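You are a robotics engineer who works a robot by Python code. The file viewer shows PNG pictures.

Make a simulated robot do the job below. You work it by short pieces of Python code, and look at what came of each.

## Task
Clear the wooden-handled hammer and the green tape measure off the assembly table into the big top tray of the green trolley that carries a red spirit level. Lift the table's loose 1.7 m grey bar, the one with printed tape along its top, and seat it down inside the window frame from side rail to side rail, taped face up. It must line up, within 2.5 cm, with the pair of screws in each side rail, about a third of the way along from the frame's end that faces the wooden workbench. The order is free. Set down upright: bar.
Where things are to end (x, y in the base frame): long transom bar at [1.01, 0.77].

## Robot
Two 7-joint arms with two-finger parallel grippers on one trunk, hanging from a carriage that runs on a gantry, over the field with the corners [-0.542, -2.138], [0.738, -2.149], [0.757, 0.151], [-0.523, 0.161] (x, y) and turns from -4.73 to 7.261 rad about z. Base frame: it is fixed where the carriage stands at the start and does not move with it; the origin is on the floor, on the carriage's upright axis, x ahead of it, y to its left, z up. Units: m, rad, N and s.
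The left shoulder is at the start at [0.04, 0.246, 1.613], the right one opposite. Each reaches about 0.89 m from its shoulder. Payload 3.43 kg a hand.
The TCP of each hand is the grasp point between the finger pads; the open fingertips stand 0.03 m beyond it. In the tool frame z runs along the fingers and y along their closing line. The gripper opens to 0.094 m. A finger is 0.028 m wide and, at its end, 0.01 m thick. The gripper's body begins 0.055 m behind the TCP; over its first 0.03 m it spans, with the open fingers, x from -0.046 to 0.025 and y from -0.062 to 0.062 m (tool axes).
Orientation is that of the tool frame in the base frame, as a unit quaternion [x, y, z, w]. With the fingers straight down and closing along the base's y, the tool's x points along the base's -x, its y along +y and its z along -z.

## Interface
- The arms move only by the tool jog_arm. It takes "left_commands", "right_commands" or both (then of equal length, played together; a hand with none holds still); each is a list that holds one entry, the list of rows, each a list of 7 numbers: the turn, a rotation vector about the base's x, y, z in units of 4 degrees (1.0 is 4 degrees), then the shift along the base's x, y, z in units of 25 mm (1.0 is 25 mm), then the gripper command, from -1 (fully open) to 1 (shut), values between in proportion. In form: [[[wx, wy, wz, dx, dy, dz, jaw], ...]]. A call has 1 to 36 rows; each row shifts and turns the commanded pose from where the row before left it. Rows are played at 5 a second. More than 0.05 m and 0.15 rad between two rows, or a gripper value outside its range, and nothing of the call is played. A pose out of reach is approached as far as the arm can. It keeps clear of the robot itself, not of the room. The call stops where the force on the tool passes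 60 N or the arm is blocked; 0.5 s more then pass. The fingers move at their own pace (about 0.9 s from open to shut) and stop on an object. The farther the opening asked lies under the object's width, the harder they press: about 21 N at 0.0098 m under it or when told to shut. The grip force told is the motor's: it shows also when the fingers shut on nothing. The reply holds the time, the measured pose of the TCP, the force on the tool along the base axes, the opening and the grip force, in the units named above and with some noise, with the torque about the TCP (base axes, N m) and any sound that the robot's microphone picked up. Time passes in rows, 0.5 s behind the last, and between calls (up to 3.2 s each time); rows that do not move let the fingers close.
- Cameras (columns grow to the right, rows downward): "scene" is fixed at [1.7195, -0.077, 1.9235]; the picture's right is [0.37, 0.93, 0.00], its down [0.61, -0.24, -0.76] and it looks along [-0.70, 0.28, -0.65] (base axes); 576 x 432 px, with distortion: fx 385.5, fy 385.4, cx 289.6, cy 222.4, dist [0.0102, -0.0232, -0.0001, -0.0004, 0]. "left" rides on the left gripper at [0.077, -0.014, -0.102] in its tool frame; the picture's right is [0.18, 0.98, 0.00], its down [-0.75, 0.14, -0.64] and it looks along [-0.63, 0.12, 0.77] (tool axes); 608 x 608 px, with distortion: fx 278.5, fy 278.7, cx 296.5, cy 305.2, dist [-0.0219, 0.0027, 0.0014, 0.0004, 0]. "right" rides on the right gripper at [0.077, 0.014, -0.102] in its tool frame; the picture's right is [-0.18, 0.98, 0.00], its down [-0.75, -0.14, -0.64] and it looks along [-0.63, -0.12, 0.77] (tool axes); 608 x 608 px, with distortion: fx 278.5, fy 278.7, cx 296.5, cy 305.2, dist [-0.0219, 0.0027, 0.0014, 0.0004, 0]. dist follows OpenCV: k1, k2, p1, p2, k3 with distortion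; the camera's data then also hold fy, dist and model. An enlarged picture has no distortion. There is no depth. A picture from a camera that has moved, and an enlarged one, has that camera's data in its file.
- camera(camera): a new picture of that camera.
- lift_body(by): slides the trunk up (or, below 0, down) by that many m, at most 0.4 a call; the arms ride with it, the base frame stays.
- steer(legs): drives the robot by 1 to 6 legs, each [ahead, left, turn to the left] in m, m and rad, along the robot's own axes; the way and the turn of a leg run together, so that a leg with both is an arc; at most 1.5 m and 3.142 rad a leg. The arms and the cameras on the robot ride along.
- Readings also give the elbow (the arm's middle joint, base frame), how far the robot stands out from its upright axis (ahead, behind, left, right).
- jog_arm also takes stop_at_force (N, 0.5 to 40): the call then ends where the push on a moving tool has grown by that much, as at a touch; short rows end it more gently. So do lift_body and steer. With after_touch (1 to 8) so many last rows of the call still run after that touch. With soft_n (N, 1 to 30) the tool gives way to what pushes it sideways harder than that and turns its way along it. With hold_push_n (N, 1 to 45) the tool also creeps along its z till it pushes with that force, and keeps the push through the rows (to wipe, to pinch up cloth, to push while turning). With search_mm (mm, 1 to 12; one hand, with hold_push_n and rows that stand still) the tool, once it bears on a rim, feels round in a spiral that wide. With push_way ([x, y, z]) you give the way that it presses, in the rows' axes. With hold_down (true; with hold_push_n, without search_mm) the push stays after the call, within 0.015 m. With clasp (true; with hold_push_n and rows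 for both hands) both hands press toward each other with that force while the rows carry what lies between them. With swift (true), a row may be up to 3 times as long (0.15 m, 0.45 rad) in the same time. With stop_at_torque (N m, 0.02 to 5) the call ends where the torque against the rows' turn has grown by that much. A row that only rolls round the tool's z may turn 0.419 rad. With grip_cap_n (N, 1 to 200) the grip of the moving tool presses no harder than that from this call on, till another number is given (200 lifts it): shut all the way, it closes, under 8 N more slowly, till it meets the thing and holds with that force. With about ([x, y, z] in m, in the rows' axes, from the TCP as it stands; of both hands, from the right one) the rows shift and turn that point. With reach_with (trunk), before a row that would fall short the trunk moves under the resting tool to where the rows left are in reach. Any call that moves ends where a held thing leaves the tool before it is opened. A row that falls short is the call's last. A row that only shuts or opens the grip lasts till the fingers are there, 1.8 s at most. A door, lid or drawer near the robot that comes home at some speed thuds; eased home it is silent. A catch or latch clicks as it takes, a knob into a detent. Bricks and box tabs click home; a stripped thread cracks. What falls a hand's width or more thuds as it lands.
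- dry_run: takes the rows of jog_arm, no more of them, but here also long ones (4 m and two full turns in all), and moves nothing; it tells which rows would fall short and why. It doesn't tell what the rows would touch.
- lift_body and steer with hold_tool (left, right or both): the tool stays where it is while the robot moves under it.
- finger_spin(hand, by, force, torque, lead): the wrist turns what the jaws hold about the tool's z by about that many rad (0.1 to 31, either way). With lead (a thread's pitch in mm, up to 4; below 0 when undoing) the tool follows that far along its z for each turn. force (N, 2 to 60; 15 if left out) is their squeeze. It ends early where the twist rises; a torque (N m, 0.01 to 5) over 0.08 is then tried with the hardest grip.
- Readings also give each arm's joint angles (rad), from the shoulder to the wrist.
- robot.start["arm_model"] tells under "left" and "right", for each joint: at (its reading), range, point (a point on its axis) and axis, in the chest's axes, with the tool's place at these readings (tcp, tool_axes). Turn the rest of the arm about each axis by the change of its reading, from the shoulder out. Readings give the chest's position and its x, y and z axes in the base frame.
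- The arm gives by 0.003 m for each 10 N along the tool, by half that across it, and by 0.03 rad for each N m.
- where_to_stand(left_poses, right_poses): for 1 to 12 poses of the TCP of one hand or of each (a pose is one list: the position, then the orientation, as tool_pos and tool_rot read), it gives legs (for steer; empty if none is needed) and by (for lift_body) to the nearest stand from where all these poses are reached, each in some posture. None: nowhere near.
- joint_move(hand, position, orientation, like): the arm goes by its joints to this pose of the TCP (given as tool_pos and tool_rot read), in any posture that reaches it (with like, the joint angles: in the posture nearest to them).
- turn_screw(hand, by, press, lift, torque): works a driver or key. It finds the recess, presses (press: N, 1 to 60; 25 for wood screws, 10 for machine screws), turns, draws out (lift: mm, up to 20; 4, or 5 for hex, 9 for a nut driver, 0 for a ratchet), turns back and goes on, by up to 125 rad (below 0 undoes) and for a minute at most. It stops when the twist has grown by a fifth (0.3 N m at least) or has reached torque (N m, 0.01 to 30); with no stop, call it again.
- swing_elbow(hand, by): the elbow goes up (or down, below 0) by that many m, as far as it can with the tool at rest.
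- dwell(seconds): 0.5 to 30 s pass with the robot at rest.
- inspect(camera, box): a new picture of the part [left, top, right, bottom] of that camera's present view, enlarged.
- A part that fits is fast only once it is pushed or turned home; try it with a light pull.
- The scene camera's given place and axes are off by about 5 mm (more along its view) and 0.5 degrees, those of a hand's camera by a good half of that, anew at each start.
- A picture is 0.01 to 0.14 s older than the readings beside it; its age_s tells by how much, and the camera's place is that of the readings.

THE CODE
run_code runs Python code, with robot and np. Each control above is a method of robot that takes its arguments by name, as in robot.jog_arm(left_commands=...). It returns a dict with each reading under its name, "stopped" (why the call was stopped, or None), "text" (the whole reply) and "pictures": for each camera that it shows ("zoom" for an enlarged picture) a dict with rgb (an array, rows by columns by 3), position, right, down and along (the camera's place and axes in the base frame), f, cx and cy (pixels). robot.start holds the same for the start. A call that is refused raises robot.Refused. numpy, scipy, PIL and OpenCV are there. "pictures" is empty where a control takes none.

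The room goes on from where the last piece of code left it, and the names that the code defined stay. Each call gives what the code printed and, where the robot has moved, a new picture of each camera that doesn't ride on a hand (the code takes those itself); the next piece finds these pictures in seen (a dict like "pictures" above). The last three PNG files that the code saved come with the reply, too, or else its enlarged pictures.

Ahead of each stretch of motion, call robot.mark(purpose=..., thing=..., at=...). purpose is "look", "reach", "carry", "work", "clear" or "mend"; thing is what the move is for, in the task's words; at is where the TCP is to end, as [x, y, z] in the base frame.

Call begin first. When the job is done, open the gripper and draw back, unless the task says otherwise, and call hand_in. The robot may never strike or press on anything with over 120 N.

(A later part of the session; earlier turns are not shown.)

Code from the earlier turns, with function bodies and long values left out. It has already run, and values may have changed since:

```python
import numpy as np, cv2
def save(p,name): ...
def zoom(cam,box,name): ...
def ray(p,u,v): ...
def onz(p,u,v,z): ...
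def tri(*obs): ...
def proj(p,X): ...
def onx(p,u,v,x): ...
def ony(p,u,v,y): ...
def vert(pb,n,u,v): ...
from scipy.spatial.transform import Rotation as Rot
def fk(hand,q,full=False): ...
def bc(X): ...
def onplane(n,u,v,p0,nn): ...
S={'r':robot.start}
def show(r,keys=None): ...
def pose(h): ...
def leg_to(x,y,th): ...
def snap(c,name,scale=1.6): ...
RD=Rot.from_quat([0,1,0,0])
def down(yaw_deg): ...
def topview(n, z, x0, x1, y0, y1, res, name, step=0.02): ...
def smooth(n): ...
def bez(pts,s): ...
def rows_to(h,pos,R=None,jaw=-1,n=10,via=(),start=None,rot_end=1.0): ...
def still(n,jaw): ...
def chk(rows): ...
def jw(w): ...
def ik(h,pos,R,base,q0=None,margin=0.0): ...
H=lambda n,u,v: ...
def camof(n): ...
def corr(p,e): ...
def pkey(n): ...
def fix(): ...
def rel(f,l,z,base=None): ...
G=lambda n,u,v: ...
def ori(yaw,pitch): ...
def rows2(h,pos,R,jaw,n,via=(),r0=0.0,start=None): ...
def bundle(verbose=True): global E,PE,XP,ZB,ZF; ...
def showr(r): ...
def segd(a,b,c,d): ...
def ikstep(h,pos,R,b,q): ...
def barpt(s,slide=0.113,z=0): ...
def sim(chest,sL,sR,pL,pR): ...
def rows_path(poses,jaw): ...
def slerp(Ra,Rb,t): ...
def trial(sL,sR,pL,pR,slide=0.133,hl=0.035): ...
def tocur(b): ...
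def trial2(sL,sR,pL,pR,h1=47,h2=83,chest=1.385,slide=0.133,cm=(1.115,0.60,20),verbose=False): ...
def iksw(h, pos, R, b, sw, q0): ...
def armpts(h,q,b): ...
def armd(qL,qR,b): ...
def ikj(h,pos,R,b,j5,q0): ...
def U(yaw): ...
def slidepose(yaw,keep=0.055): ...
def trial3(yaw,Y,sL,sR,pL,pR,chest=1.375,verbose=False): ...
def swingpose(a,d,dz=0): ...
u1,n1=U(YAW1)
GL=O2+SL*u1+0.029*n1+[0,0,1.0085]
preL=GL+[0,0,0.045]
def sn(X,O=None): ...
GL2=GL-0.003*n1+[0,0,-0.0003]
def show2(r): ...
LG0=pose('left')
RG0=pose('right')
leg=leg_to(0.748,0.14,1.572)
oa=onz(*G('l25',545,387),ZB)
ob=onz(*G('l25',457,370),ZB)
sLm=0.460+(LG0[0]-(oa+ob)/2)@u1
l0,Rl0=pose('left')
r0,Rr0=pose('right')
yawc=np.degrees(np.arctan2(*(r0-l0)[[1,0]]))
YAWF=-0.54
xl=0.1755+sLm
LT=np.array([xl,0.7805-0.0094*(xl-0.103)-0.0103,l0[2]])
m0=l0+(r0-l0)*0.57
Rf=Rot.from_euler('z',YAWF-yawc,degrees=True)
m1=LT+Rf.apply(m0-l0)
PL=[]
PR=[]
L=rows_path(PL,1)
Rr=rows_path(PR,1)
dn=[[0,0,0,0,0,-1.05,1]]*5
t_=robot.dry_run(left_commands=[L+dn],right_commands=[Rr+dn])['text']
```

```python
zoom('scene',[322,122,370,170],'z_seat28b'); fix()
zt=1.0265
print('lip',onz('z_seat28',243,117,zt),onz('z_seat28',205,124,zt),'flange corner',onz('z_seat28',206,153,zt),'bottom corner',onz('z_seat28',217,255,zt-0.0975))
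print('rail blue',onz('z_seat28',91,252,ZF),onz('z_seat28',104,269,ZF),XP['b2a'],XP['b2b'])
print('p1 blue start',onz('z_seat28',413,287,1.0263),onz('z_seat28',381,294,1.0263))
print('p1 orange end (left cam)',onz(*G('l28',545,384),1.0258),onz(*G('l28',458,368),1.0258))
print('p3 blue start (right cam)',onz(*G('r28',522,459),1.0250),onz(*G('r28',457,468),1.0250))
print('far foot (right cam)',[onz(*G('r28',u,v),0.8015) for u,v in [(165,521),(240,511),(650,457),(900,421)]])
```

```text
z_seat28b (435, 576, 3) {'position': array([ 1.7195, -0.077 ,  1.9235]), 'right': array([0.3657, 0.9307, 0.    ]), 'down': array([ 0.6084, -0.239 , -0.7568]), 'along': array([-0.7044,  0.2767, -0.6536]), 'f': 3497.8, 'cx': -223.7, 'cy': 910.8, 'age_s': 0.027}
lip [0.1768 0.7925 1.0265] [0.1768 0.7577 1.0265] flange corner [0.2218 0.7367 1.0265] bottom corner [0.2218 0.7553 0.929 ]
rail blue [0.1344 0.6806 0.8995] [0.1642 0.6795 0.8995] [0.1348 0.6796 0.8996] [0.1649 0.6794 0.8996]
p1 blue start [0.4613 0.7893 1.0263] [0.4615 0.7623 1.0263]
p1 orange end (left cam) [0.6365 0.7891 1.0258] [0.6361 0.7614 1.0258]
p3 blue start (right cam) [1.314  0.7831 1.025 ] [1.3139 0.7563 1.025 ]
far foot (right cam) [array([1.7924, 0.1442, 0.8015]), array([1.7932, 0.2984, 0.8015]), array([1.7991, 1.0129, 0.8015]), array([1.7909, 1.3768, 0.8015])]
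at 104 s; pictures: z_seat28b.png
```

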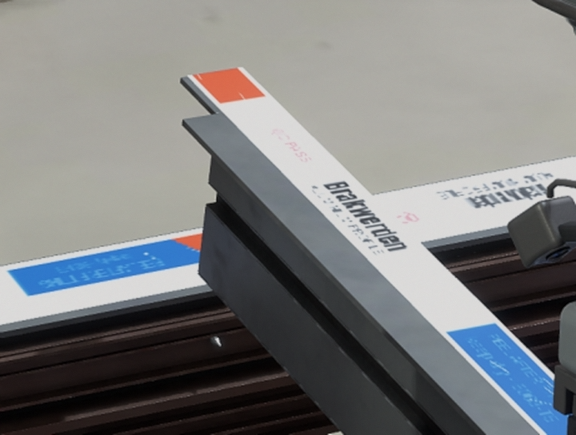

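```python
rows=[[0,0,0,-0.0005/0.025,0.0005/0.025,-0.002/0.025,1]]+[[0,0,0,-0.0005/0.025,0.0005/0.025,-0.0045/0.025,1]]*3+[[0,0,0,0,0,-0.0048/0.025,1]]*21+[[0,0,0,0,0,-0.0025/0.025,1]]*6
print(len(rows),np.array(rows)[:,3:6].sum(0)*0.025)
robot.mark(purpose='carry',thing='grey bar',at=[1.261,0.759,0.917])
show2(robot.jog_arm(left_commands=[rows],right_commands=[rows],stop_at_force=6))
snap('left','l29',1.5);snap('right','r29',1.5); zoom('scene',[305,125,385,185],'z_seat29')
```

```text
31 [-0.002   0.002  -0.1313]
stopped: stopped in row 30 (right hand): the force on the tool changed by as much as was asked; the commanded pose now lies on the row's line, as far along as the tool got t 110.1
  left_tool_pos [0.6529, 0.7665, 0.9179]
  left_tool_rot [0.004, 0.995, -0.003, 0.103]
  left_ft_force [-0.3, 0.0, -9.5]
  left_ft_torque [-0.28, -0.11, -0.26]
  left_grip_width 0.0578
  left_joint angles [1.403, 0.061, -2.169, 0.714, -0.859, 0.468, 0.846]
  left_elbow [0.5076, 0.5179, 1.3053]
  right_tool_pos [1.2616, 0.7609, 0.9187]
  right_tool_rot [0.004, 0.982, -0.003, 0.187]
  right_ft_force [-0.9, 1.4, -11.4]
  right_ft_torque [0.08, -0.07, 0.03]
  right_grip_width 0.0578
  right_joint angles [0.735, 0.3, -0.082, 0.695, 0.497, -1.37, 0.958]
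  right_elbow [1.0916, 0.4297, 1.1607]
  robot x, y, heading [0.7466, 0.1487, 1.573]
  chest position [0.7475, 0.1458, 1.381]
  stopped in row 30 (right hand) the force on the tool changed by as much as was asked; the commanded pose now lies on the row's line, as far along as the tool got
z_seat29 (435, 576, 3) {'position': array([ 1.7195, -0.077 ,  1.9235]), 'right': array([0.3657, 0.9307, 0.    ]), 'down': array([ 0.6084, -0.239 , -0.7568]), 'along': array([-0.7044,  0.2767, -0.6536]), 'f': 2778.6, 'cx': -111.4, 'cy': 703.3, 'age_s': 0.039}
at 110 s; pictures: scene, l29.png, r29.png, z_seat29.png
```

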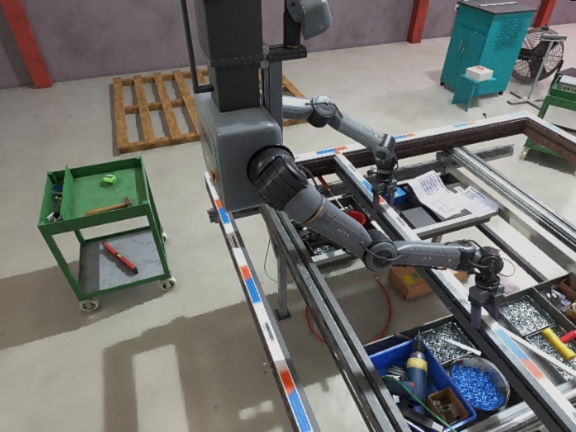

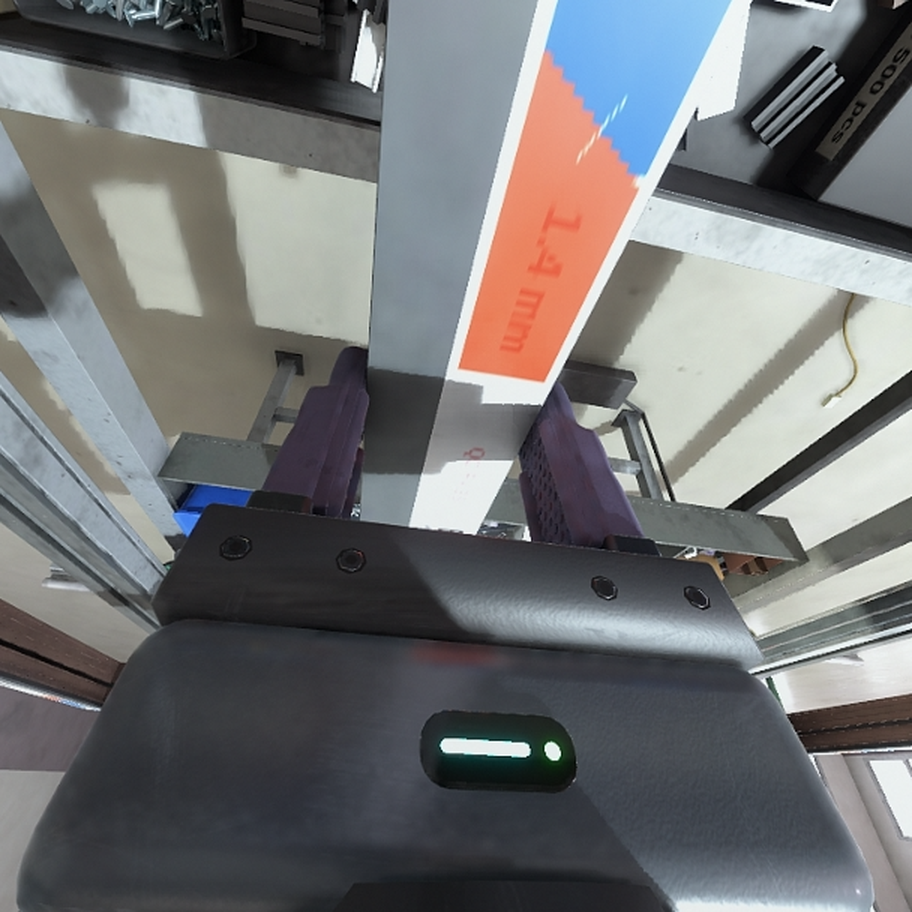

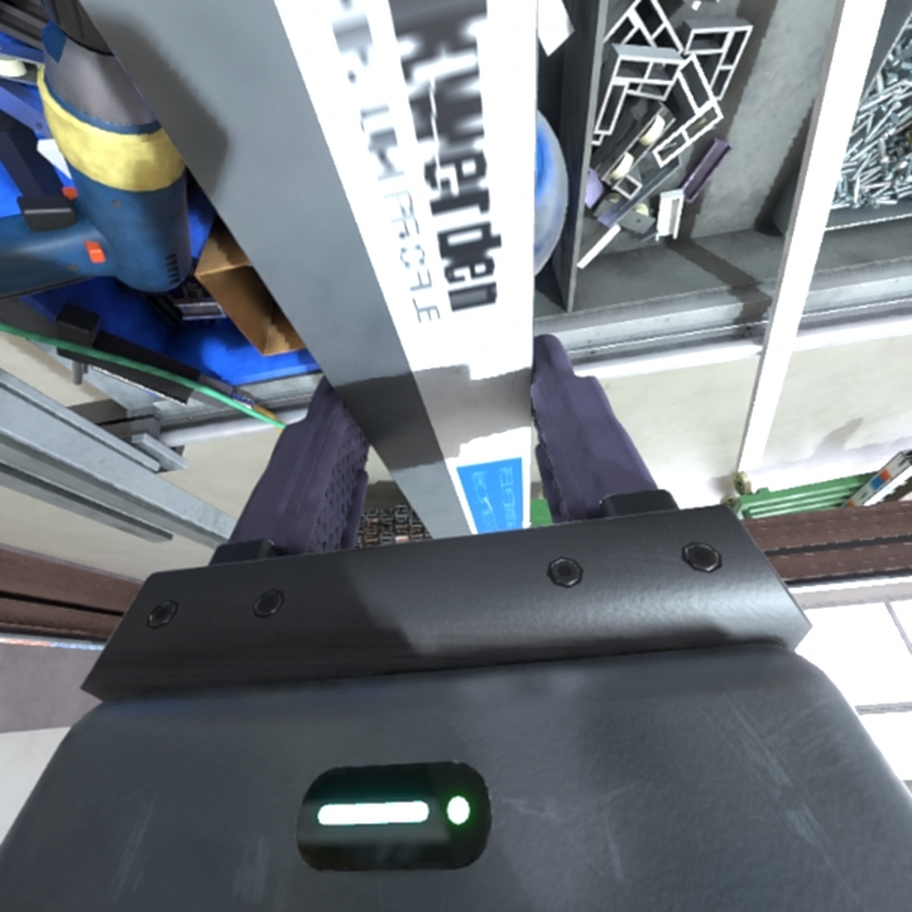

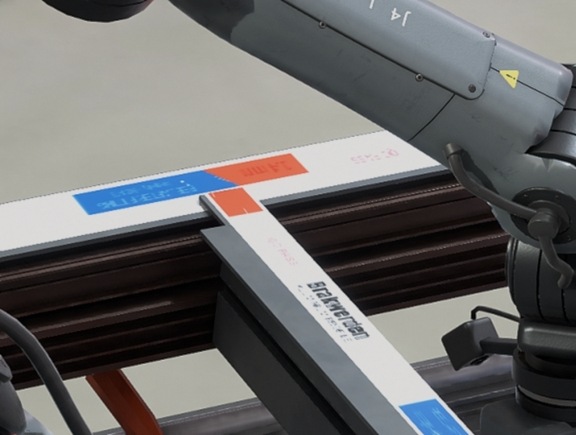

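```python
rows=[[0,0,0,0,0,-0.002/0.025,1]]*3+still(2,1)
show2(robot.jog_arm(left_commands=[rows],right_commands=[rows]))
zoom('scene',[320,140,368,176],'z_seat30')
```

```text
stopped: None t 111.2
  left_tool_pos [0.6531, 0.7683, 0.9168]
  left_tool_rot [0.006, 0.995, 0.003, 0.103]
  left_ft_force [-0.1, -5.4, 5.2]
  left_mean force [-1.01, -5.56, 4.72]
  left_ft_torque [0.15, 0.12, -0.31]
  left_grip_width 0.0578
  left_joint angles [1.401, 0.065, -2.166, 0.719, -0.852, 0.452, 0.845]
  left_elbow [0.5044, 0.5177, 1.3071]
  right_tool_pos [1.2622, 0.7623, 0.9186]
  right_tool_rot [0.005, 0.982, 0.003, 0.187]
  right_ft_force [-1.2, -4.2, 0.7]
  right_mean force [-0.82, -2.99, 0.76]
  right_ft_torque [0.3, 0.01, 0.01]
  right_grip_width 0.0578
  right_joint angles [0.731, 0.297, -0.075, 0.696, 0.497, -1.354, 0.96]
  right_elbow [1.0894, 0.4299, 1.1618]
  robot x, y, heading [0.7466, 0.1486, 1.573]
  chest position [0.7477, 0.1461, 1.3814]
z_seat30 (435, 576, 3) {'position': array([ 1.7195, -0.077 ,  1.9235]), 'right': array([0.3657, 0.9307, 0.    ]), 'down': array([ 0.6084, -0.239 , -0.7568]), 'along': array([-0.7044,  0.2767, -0.6536]), 'f': 4621.4, 'cx': -364.3, 'cy': 989.4, 'age_s': 0.015}
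at 111 s; pictures: scene, z_seat30.png
```

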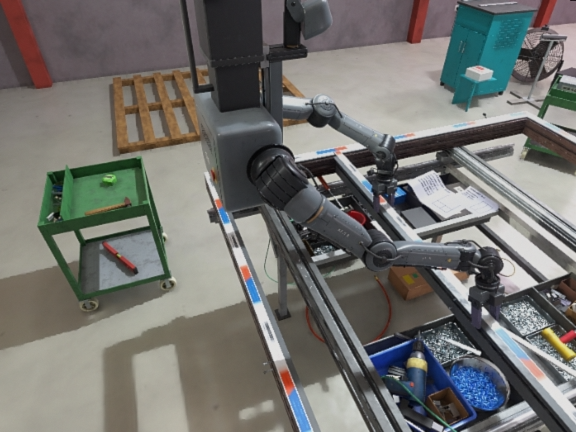

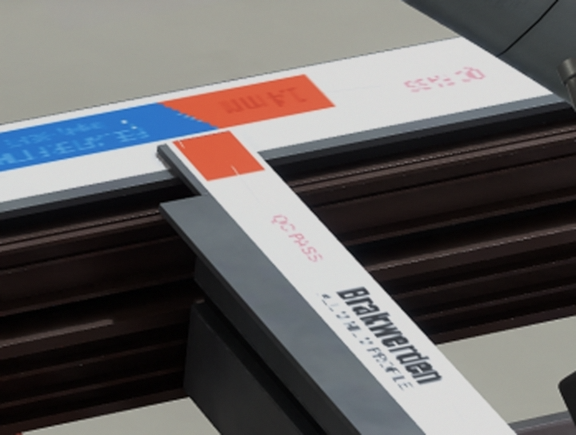

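```python
fix()
a=onz('z_seat30',233,128,0.9035);b_=onz('z_seat30',157,146,0.9035); print('near lip',a,b_,(a+b_)/2)
l0,Rl0=pose('left');r0,Rr0=pose('right')
tl=np.array([0.63,0.70,1.09]);tr=np.array([1.33,0.70,1.15])
L=still(4,-1)+rows2('left',tl,ori(0,12),-1,12,via=[l0+[0,0,0.12]],r0=0.2)
Rr=still(4,-1)+rows2('right',tr,ori(5,36),-1,12,via=[r0+[0,0,0.15]],r0=0.2)
t_=robot.dry_run(left_commands=[L],right_commands=[Rr])['text']; print(t_,chk(L),chk(Rr))
if 'every row' in t_ and abs((a+b_)[1]/2-0.780)<0.008:
    robot.mark(purpose='clear',thing='grey bar',at=[float(v) for v in tr])
    show2(robot.jog_arm(left_commands=[L],right_commands=[Rr]))
    snap('right','r31',1.5); fix(); c=proj('r31',[1.81,0.765,0.88])
    zoom('right',[int(c[0]-45),int(c[1]-45),int(c[0]+45),int(c[1]+45)],'zr_seat31'); zoom('scene',[305,125,385,185],'z_seat31')
```

```text
near lip [0.1735 0.8001 0.9035] [0.1756 0.7628 0.9035] [0.1746 0.7815 0.9035]
every row is in reach (16, np.float64(0.0277), np.float64(0.0025)) (16, np.float64(0.0364), np.float64(0.0483))
stopped: None t 117.0
  left_tool_pos [0.627, 0.6972, 1.0849]
  left_tool_rot [-0.002, 0.995, -0.004, 0.104]
  left_ft_force [0.4, 0.8, 0.4]
  left_ft_torque [0.0, -0.03, 0.02]
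  left_grip_width 0.0941
  left_joint angles [1.738, 0.454, -1.955, 1.482, -1.093, 0.288, 1.066]
  left_elbow [0.3781, 0.5012, 1.4215]
  right_tool_pos [1.327, 0.6971, 1.1458]
  right_tool_rot [-0.039, 0.95, 0.008, 0.31]
  right_ft_force [-0.2, 0.4, -0.1]
  right_ft_torque [-0.01, -0.01, 0.03]
  right_grip_width 0.0941
  right_joint angles [0.602, 0.773, -0.342, 1.459, 0.621, -1.92, 0.822]
  right_elbow [1.221, 0.354, 1.1884]
  robot x, y, heading [0.7466, 0.1487, 1.573]
  chest position [0.7472, 0.1466, 1.3809]
zr_seat31 (608, 608, 3) {'position': array([1.2062, 0.7022, 1.1822]), 'right': array([0.0669, 0.9926, 0.1008]), 'down': array([ 0.2425, -0.1142,  0.9634]), 'along': array([ 0.9678, -0.04  , -0.2484]), 'f': 1868.6, 'cx': 104.8, 'cy': 750.2, 'age_s': 0.022}
z_seat31 (435, 576, 3) {'position': array([ 1.7195, -0.077 ,  1.9235]), 'right': array([0.3657, 0.9307, 0.    ]), 'down': array([ 0.6084, -0.239 , -0.7568]), 'along': array([-0.7044,  0.2767, -0.6536]), 'f': 2778.6, 'cx': -111.4, 'cy': 703.3, 'age_s': 0.04}
at 117 s; pictures: scene, r31.png, zr_seat31.png, z_seat31.png
```

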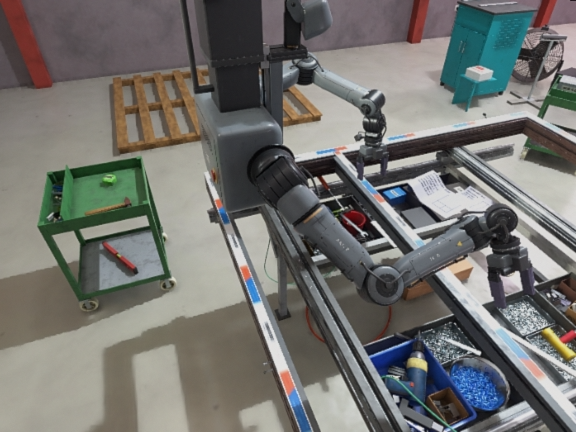

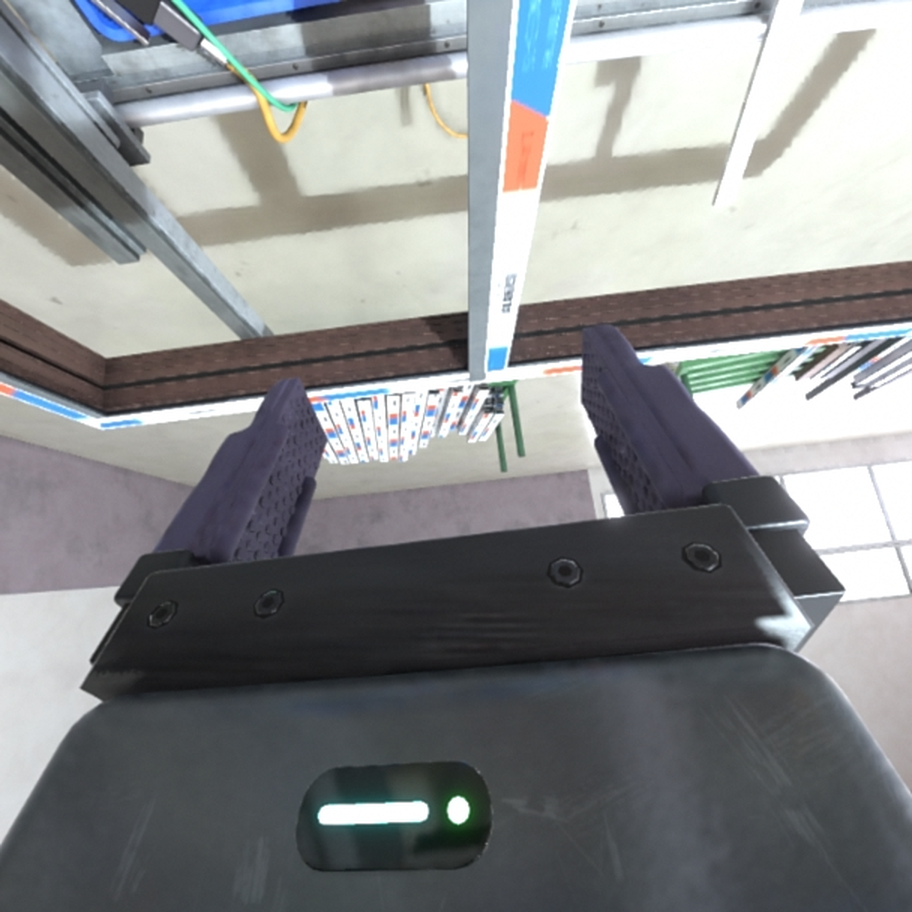

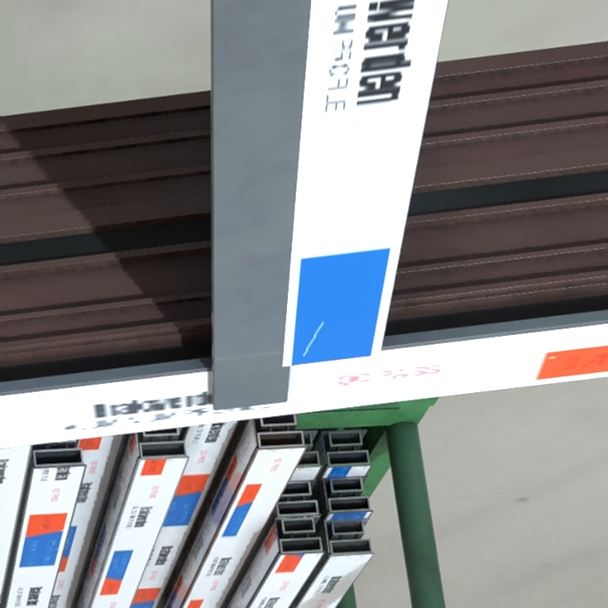

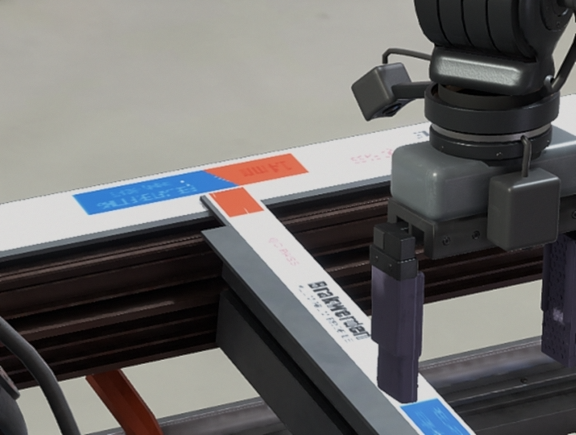

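```python
fix()
fa=onz('zr_seat31',292,365,0.9035);fb=onz('zr_seat31',371,355,0.9035);print('far end, body centre',(fa+fb)/2,'lip tip',onz('zr_seat31',214,409,0.9035),onz('zr_seat31',287,401,0.9035))
print('rail mark now/before',onz('zr_seat31',548,353,ZF),onz('zr_farseat',494,492,ZF),'far screw y 0.7645')
na=onz('z_seat31',243,186,0.9035);nb=onz('z_seat31',199,196,0.9035);print('near end',(na+nb)/2,'near screws y 0.7805')
print('bottom corner',onz('z_seat31',216,343,0.806),'flange corner',onz('z_seat31',201,230,0.9035))
zoom('scene',[40,140,170,238],'z_trayF'); zoom('scene',[290,165,510,290],'z_tableF'); zoom('scene',[360,270,576,432],'z_table2F')
```

```text
far end, body centre [1.8059 0.7707 0.9035] lip tip [1.8346 0.73   0.9035] [1.8353 0.7563 0.9035]
rail mark now/before [1.8302 0.8493 0.8995] [1.8293 0.8472 0.8995] far screw y 0.7645
near end [0.1738 0.7787 0.9035] near screws y 0.7805
bottom corner [0.2187 0.7613 0.806 ] flange corner [0.217  0.7419 0.9035]
z_trayF (435, 576, 3) {'position': array([ 1.7195, -0.077 ,  1.9235]), 'right': array([0.3657, 0.9307, 0.    ]), 'down': array([ 0.6084, -0.239 , -0.7568]), 'along': array([-0.7044,  0.2767, -0.6536]), 'f': 1707.8, 'cx': 1105.1, 'cy': 365.4, 'age_s': 0.04}
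z_tableF (435, 576, 3) {'position': array([ 1.7195, -0.077 ,  1.9235]), 'right': array([0.3657, 0.9307, 0.    ]), 'down': array([ 0.6084, -0.239 , -0.7568]), 'along': array([-0.7044,  0.2767, -0.6536]), 'f': 1009.3, 'cx': -1.2, 'cy': 204.1, 'age_s': 0.04}
z_table2F (435, 576, 3) {'position': array([ 1.7195, -0.077 ,  1.9235]), 'right': array([0.3657, 0.9307, 0.    ]), 'down': array([ 0.6084, -0.239 , -0.7568]), 'along': array([-0.7044,  0.2767, -0.6536]), 'f': 1014.6, 'cx': -185.2, 'cy': -123.6, 'age_s': 0.04}
at 117 s; pictures: z_trayF.png, z_tableF.png, z_table2F.png
```

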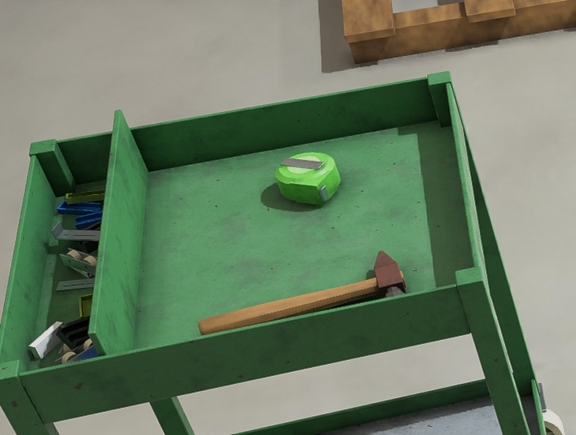

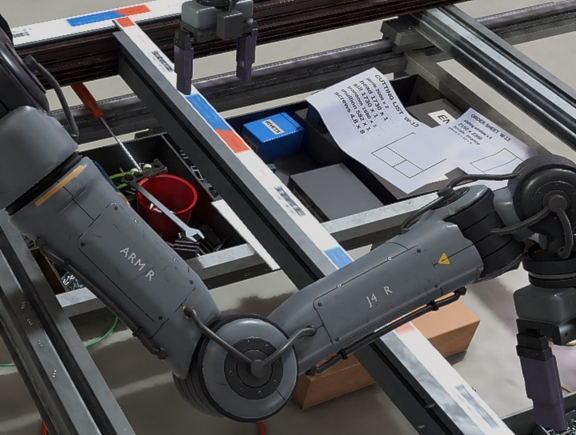

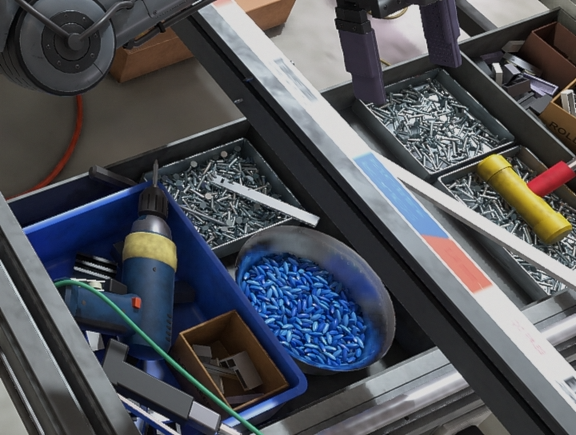

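Request:
hand_in()

```text
Handed in.
```

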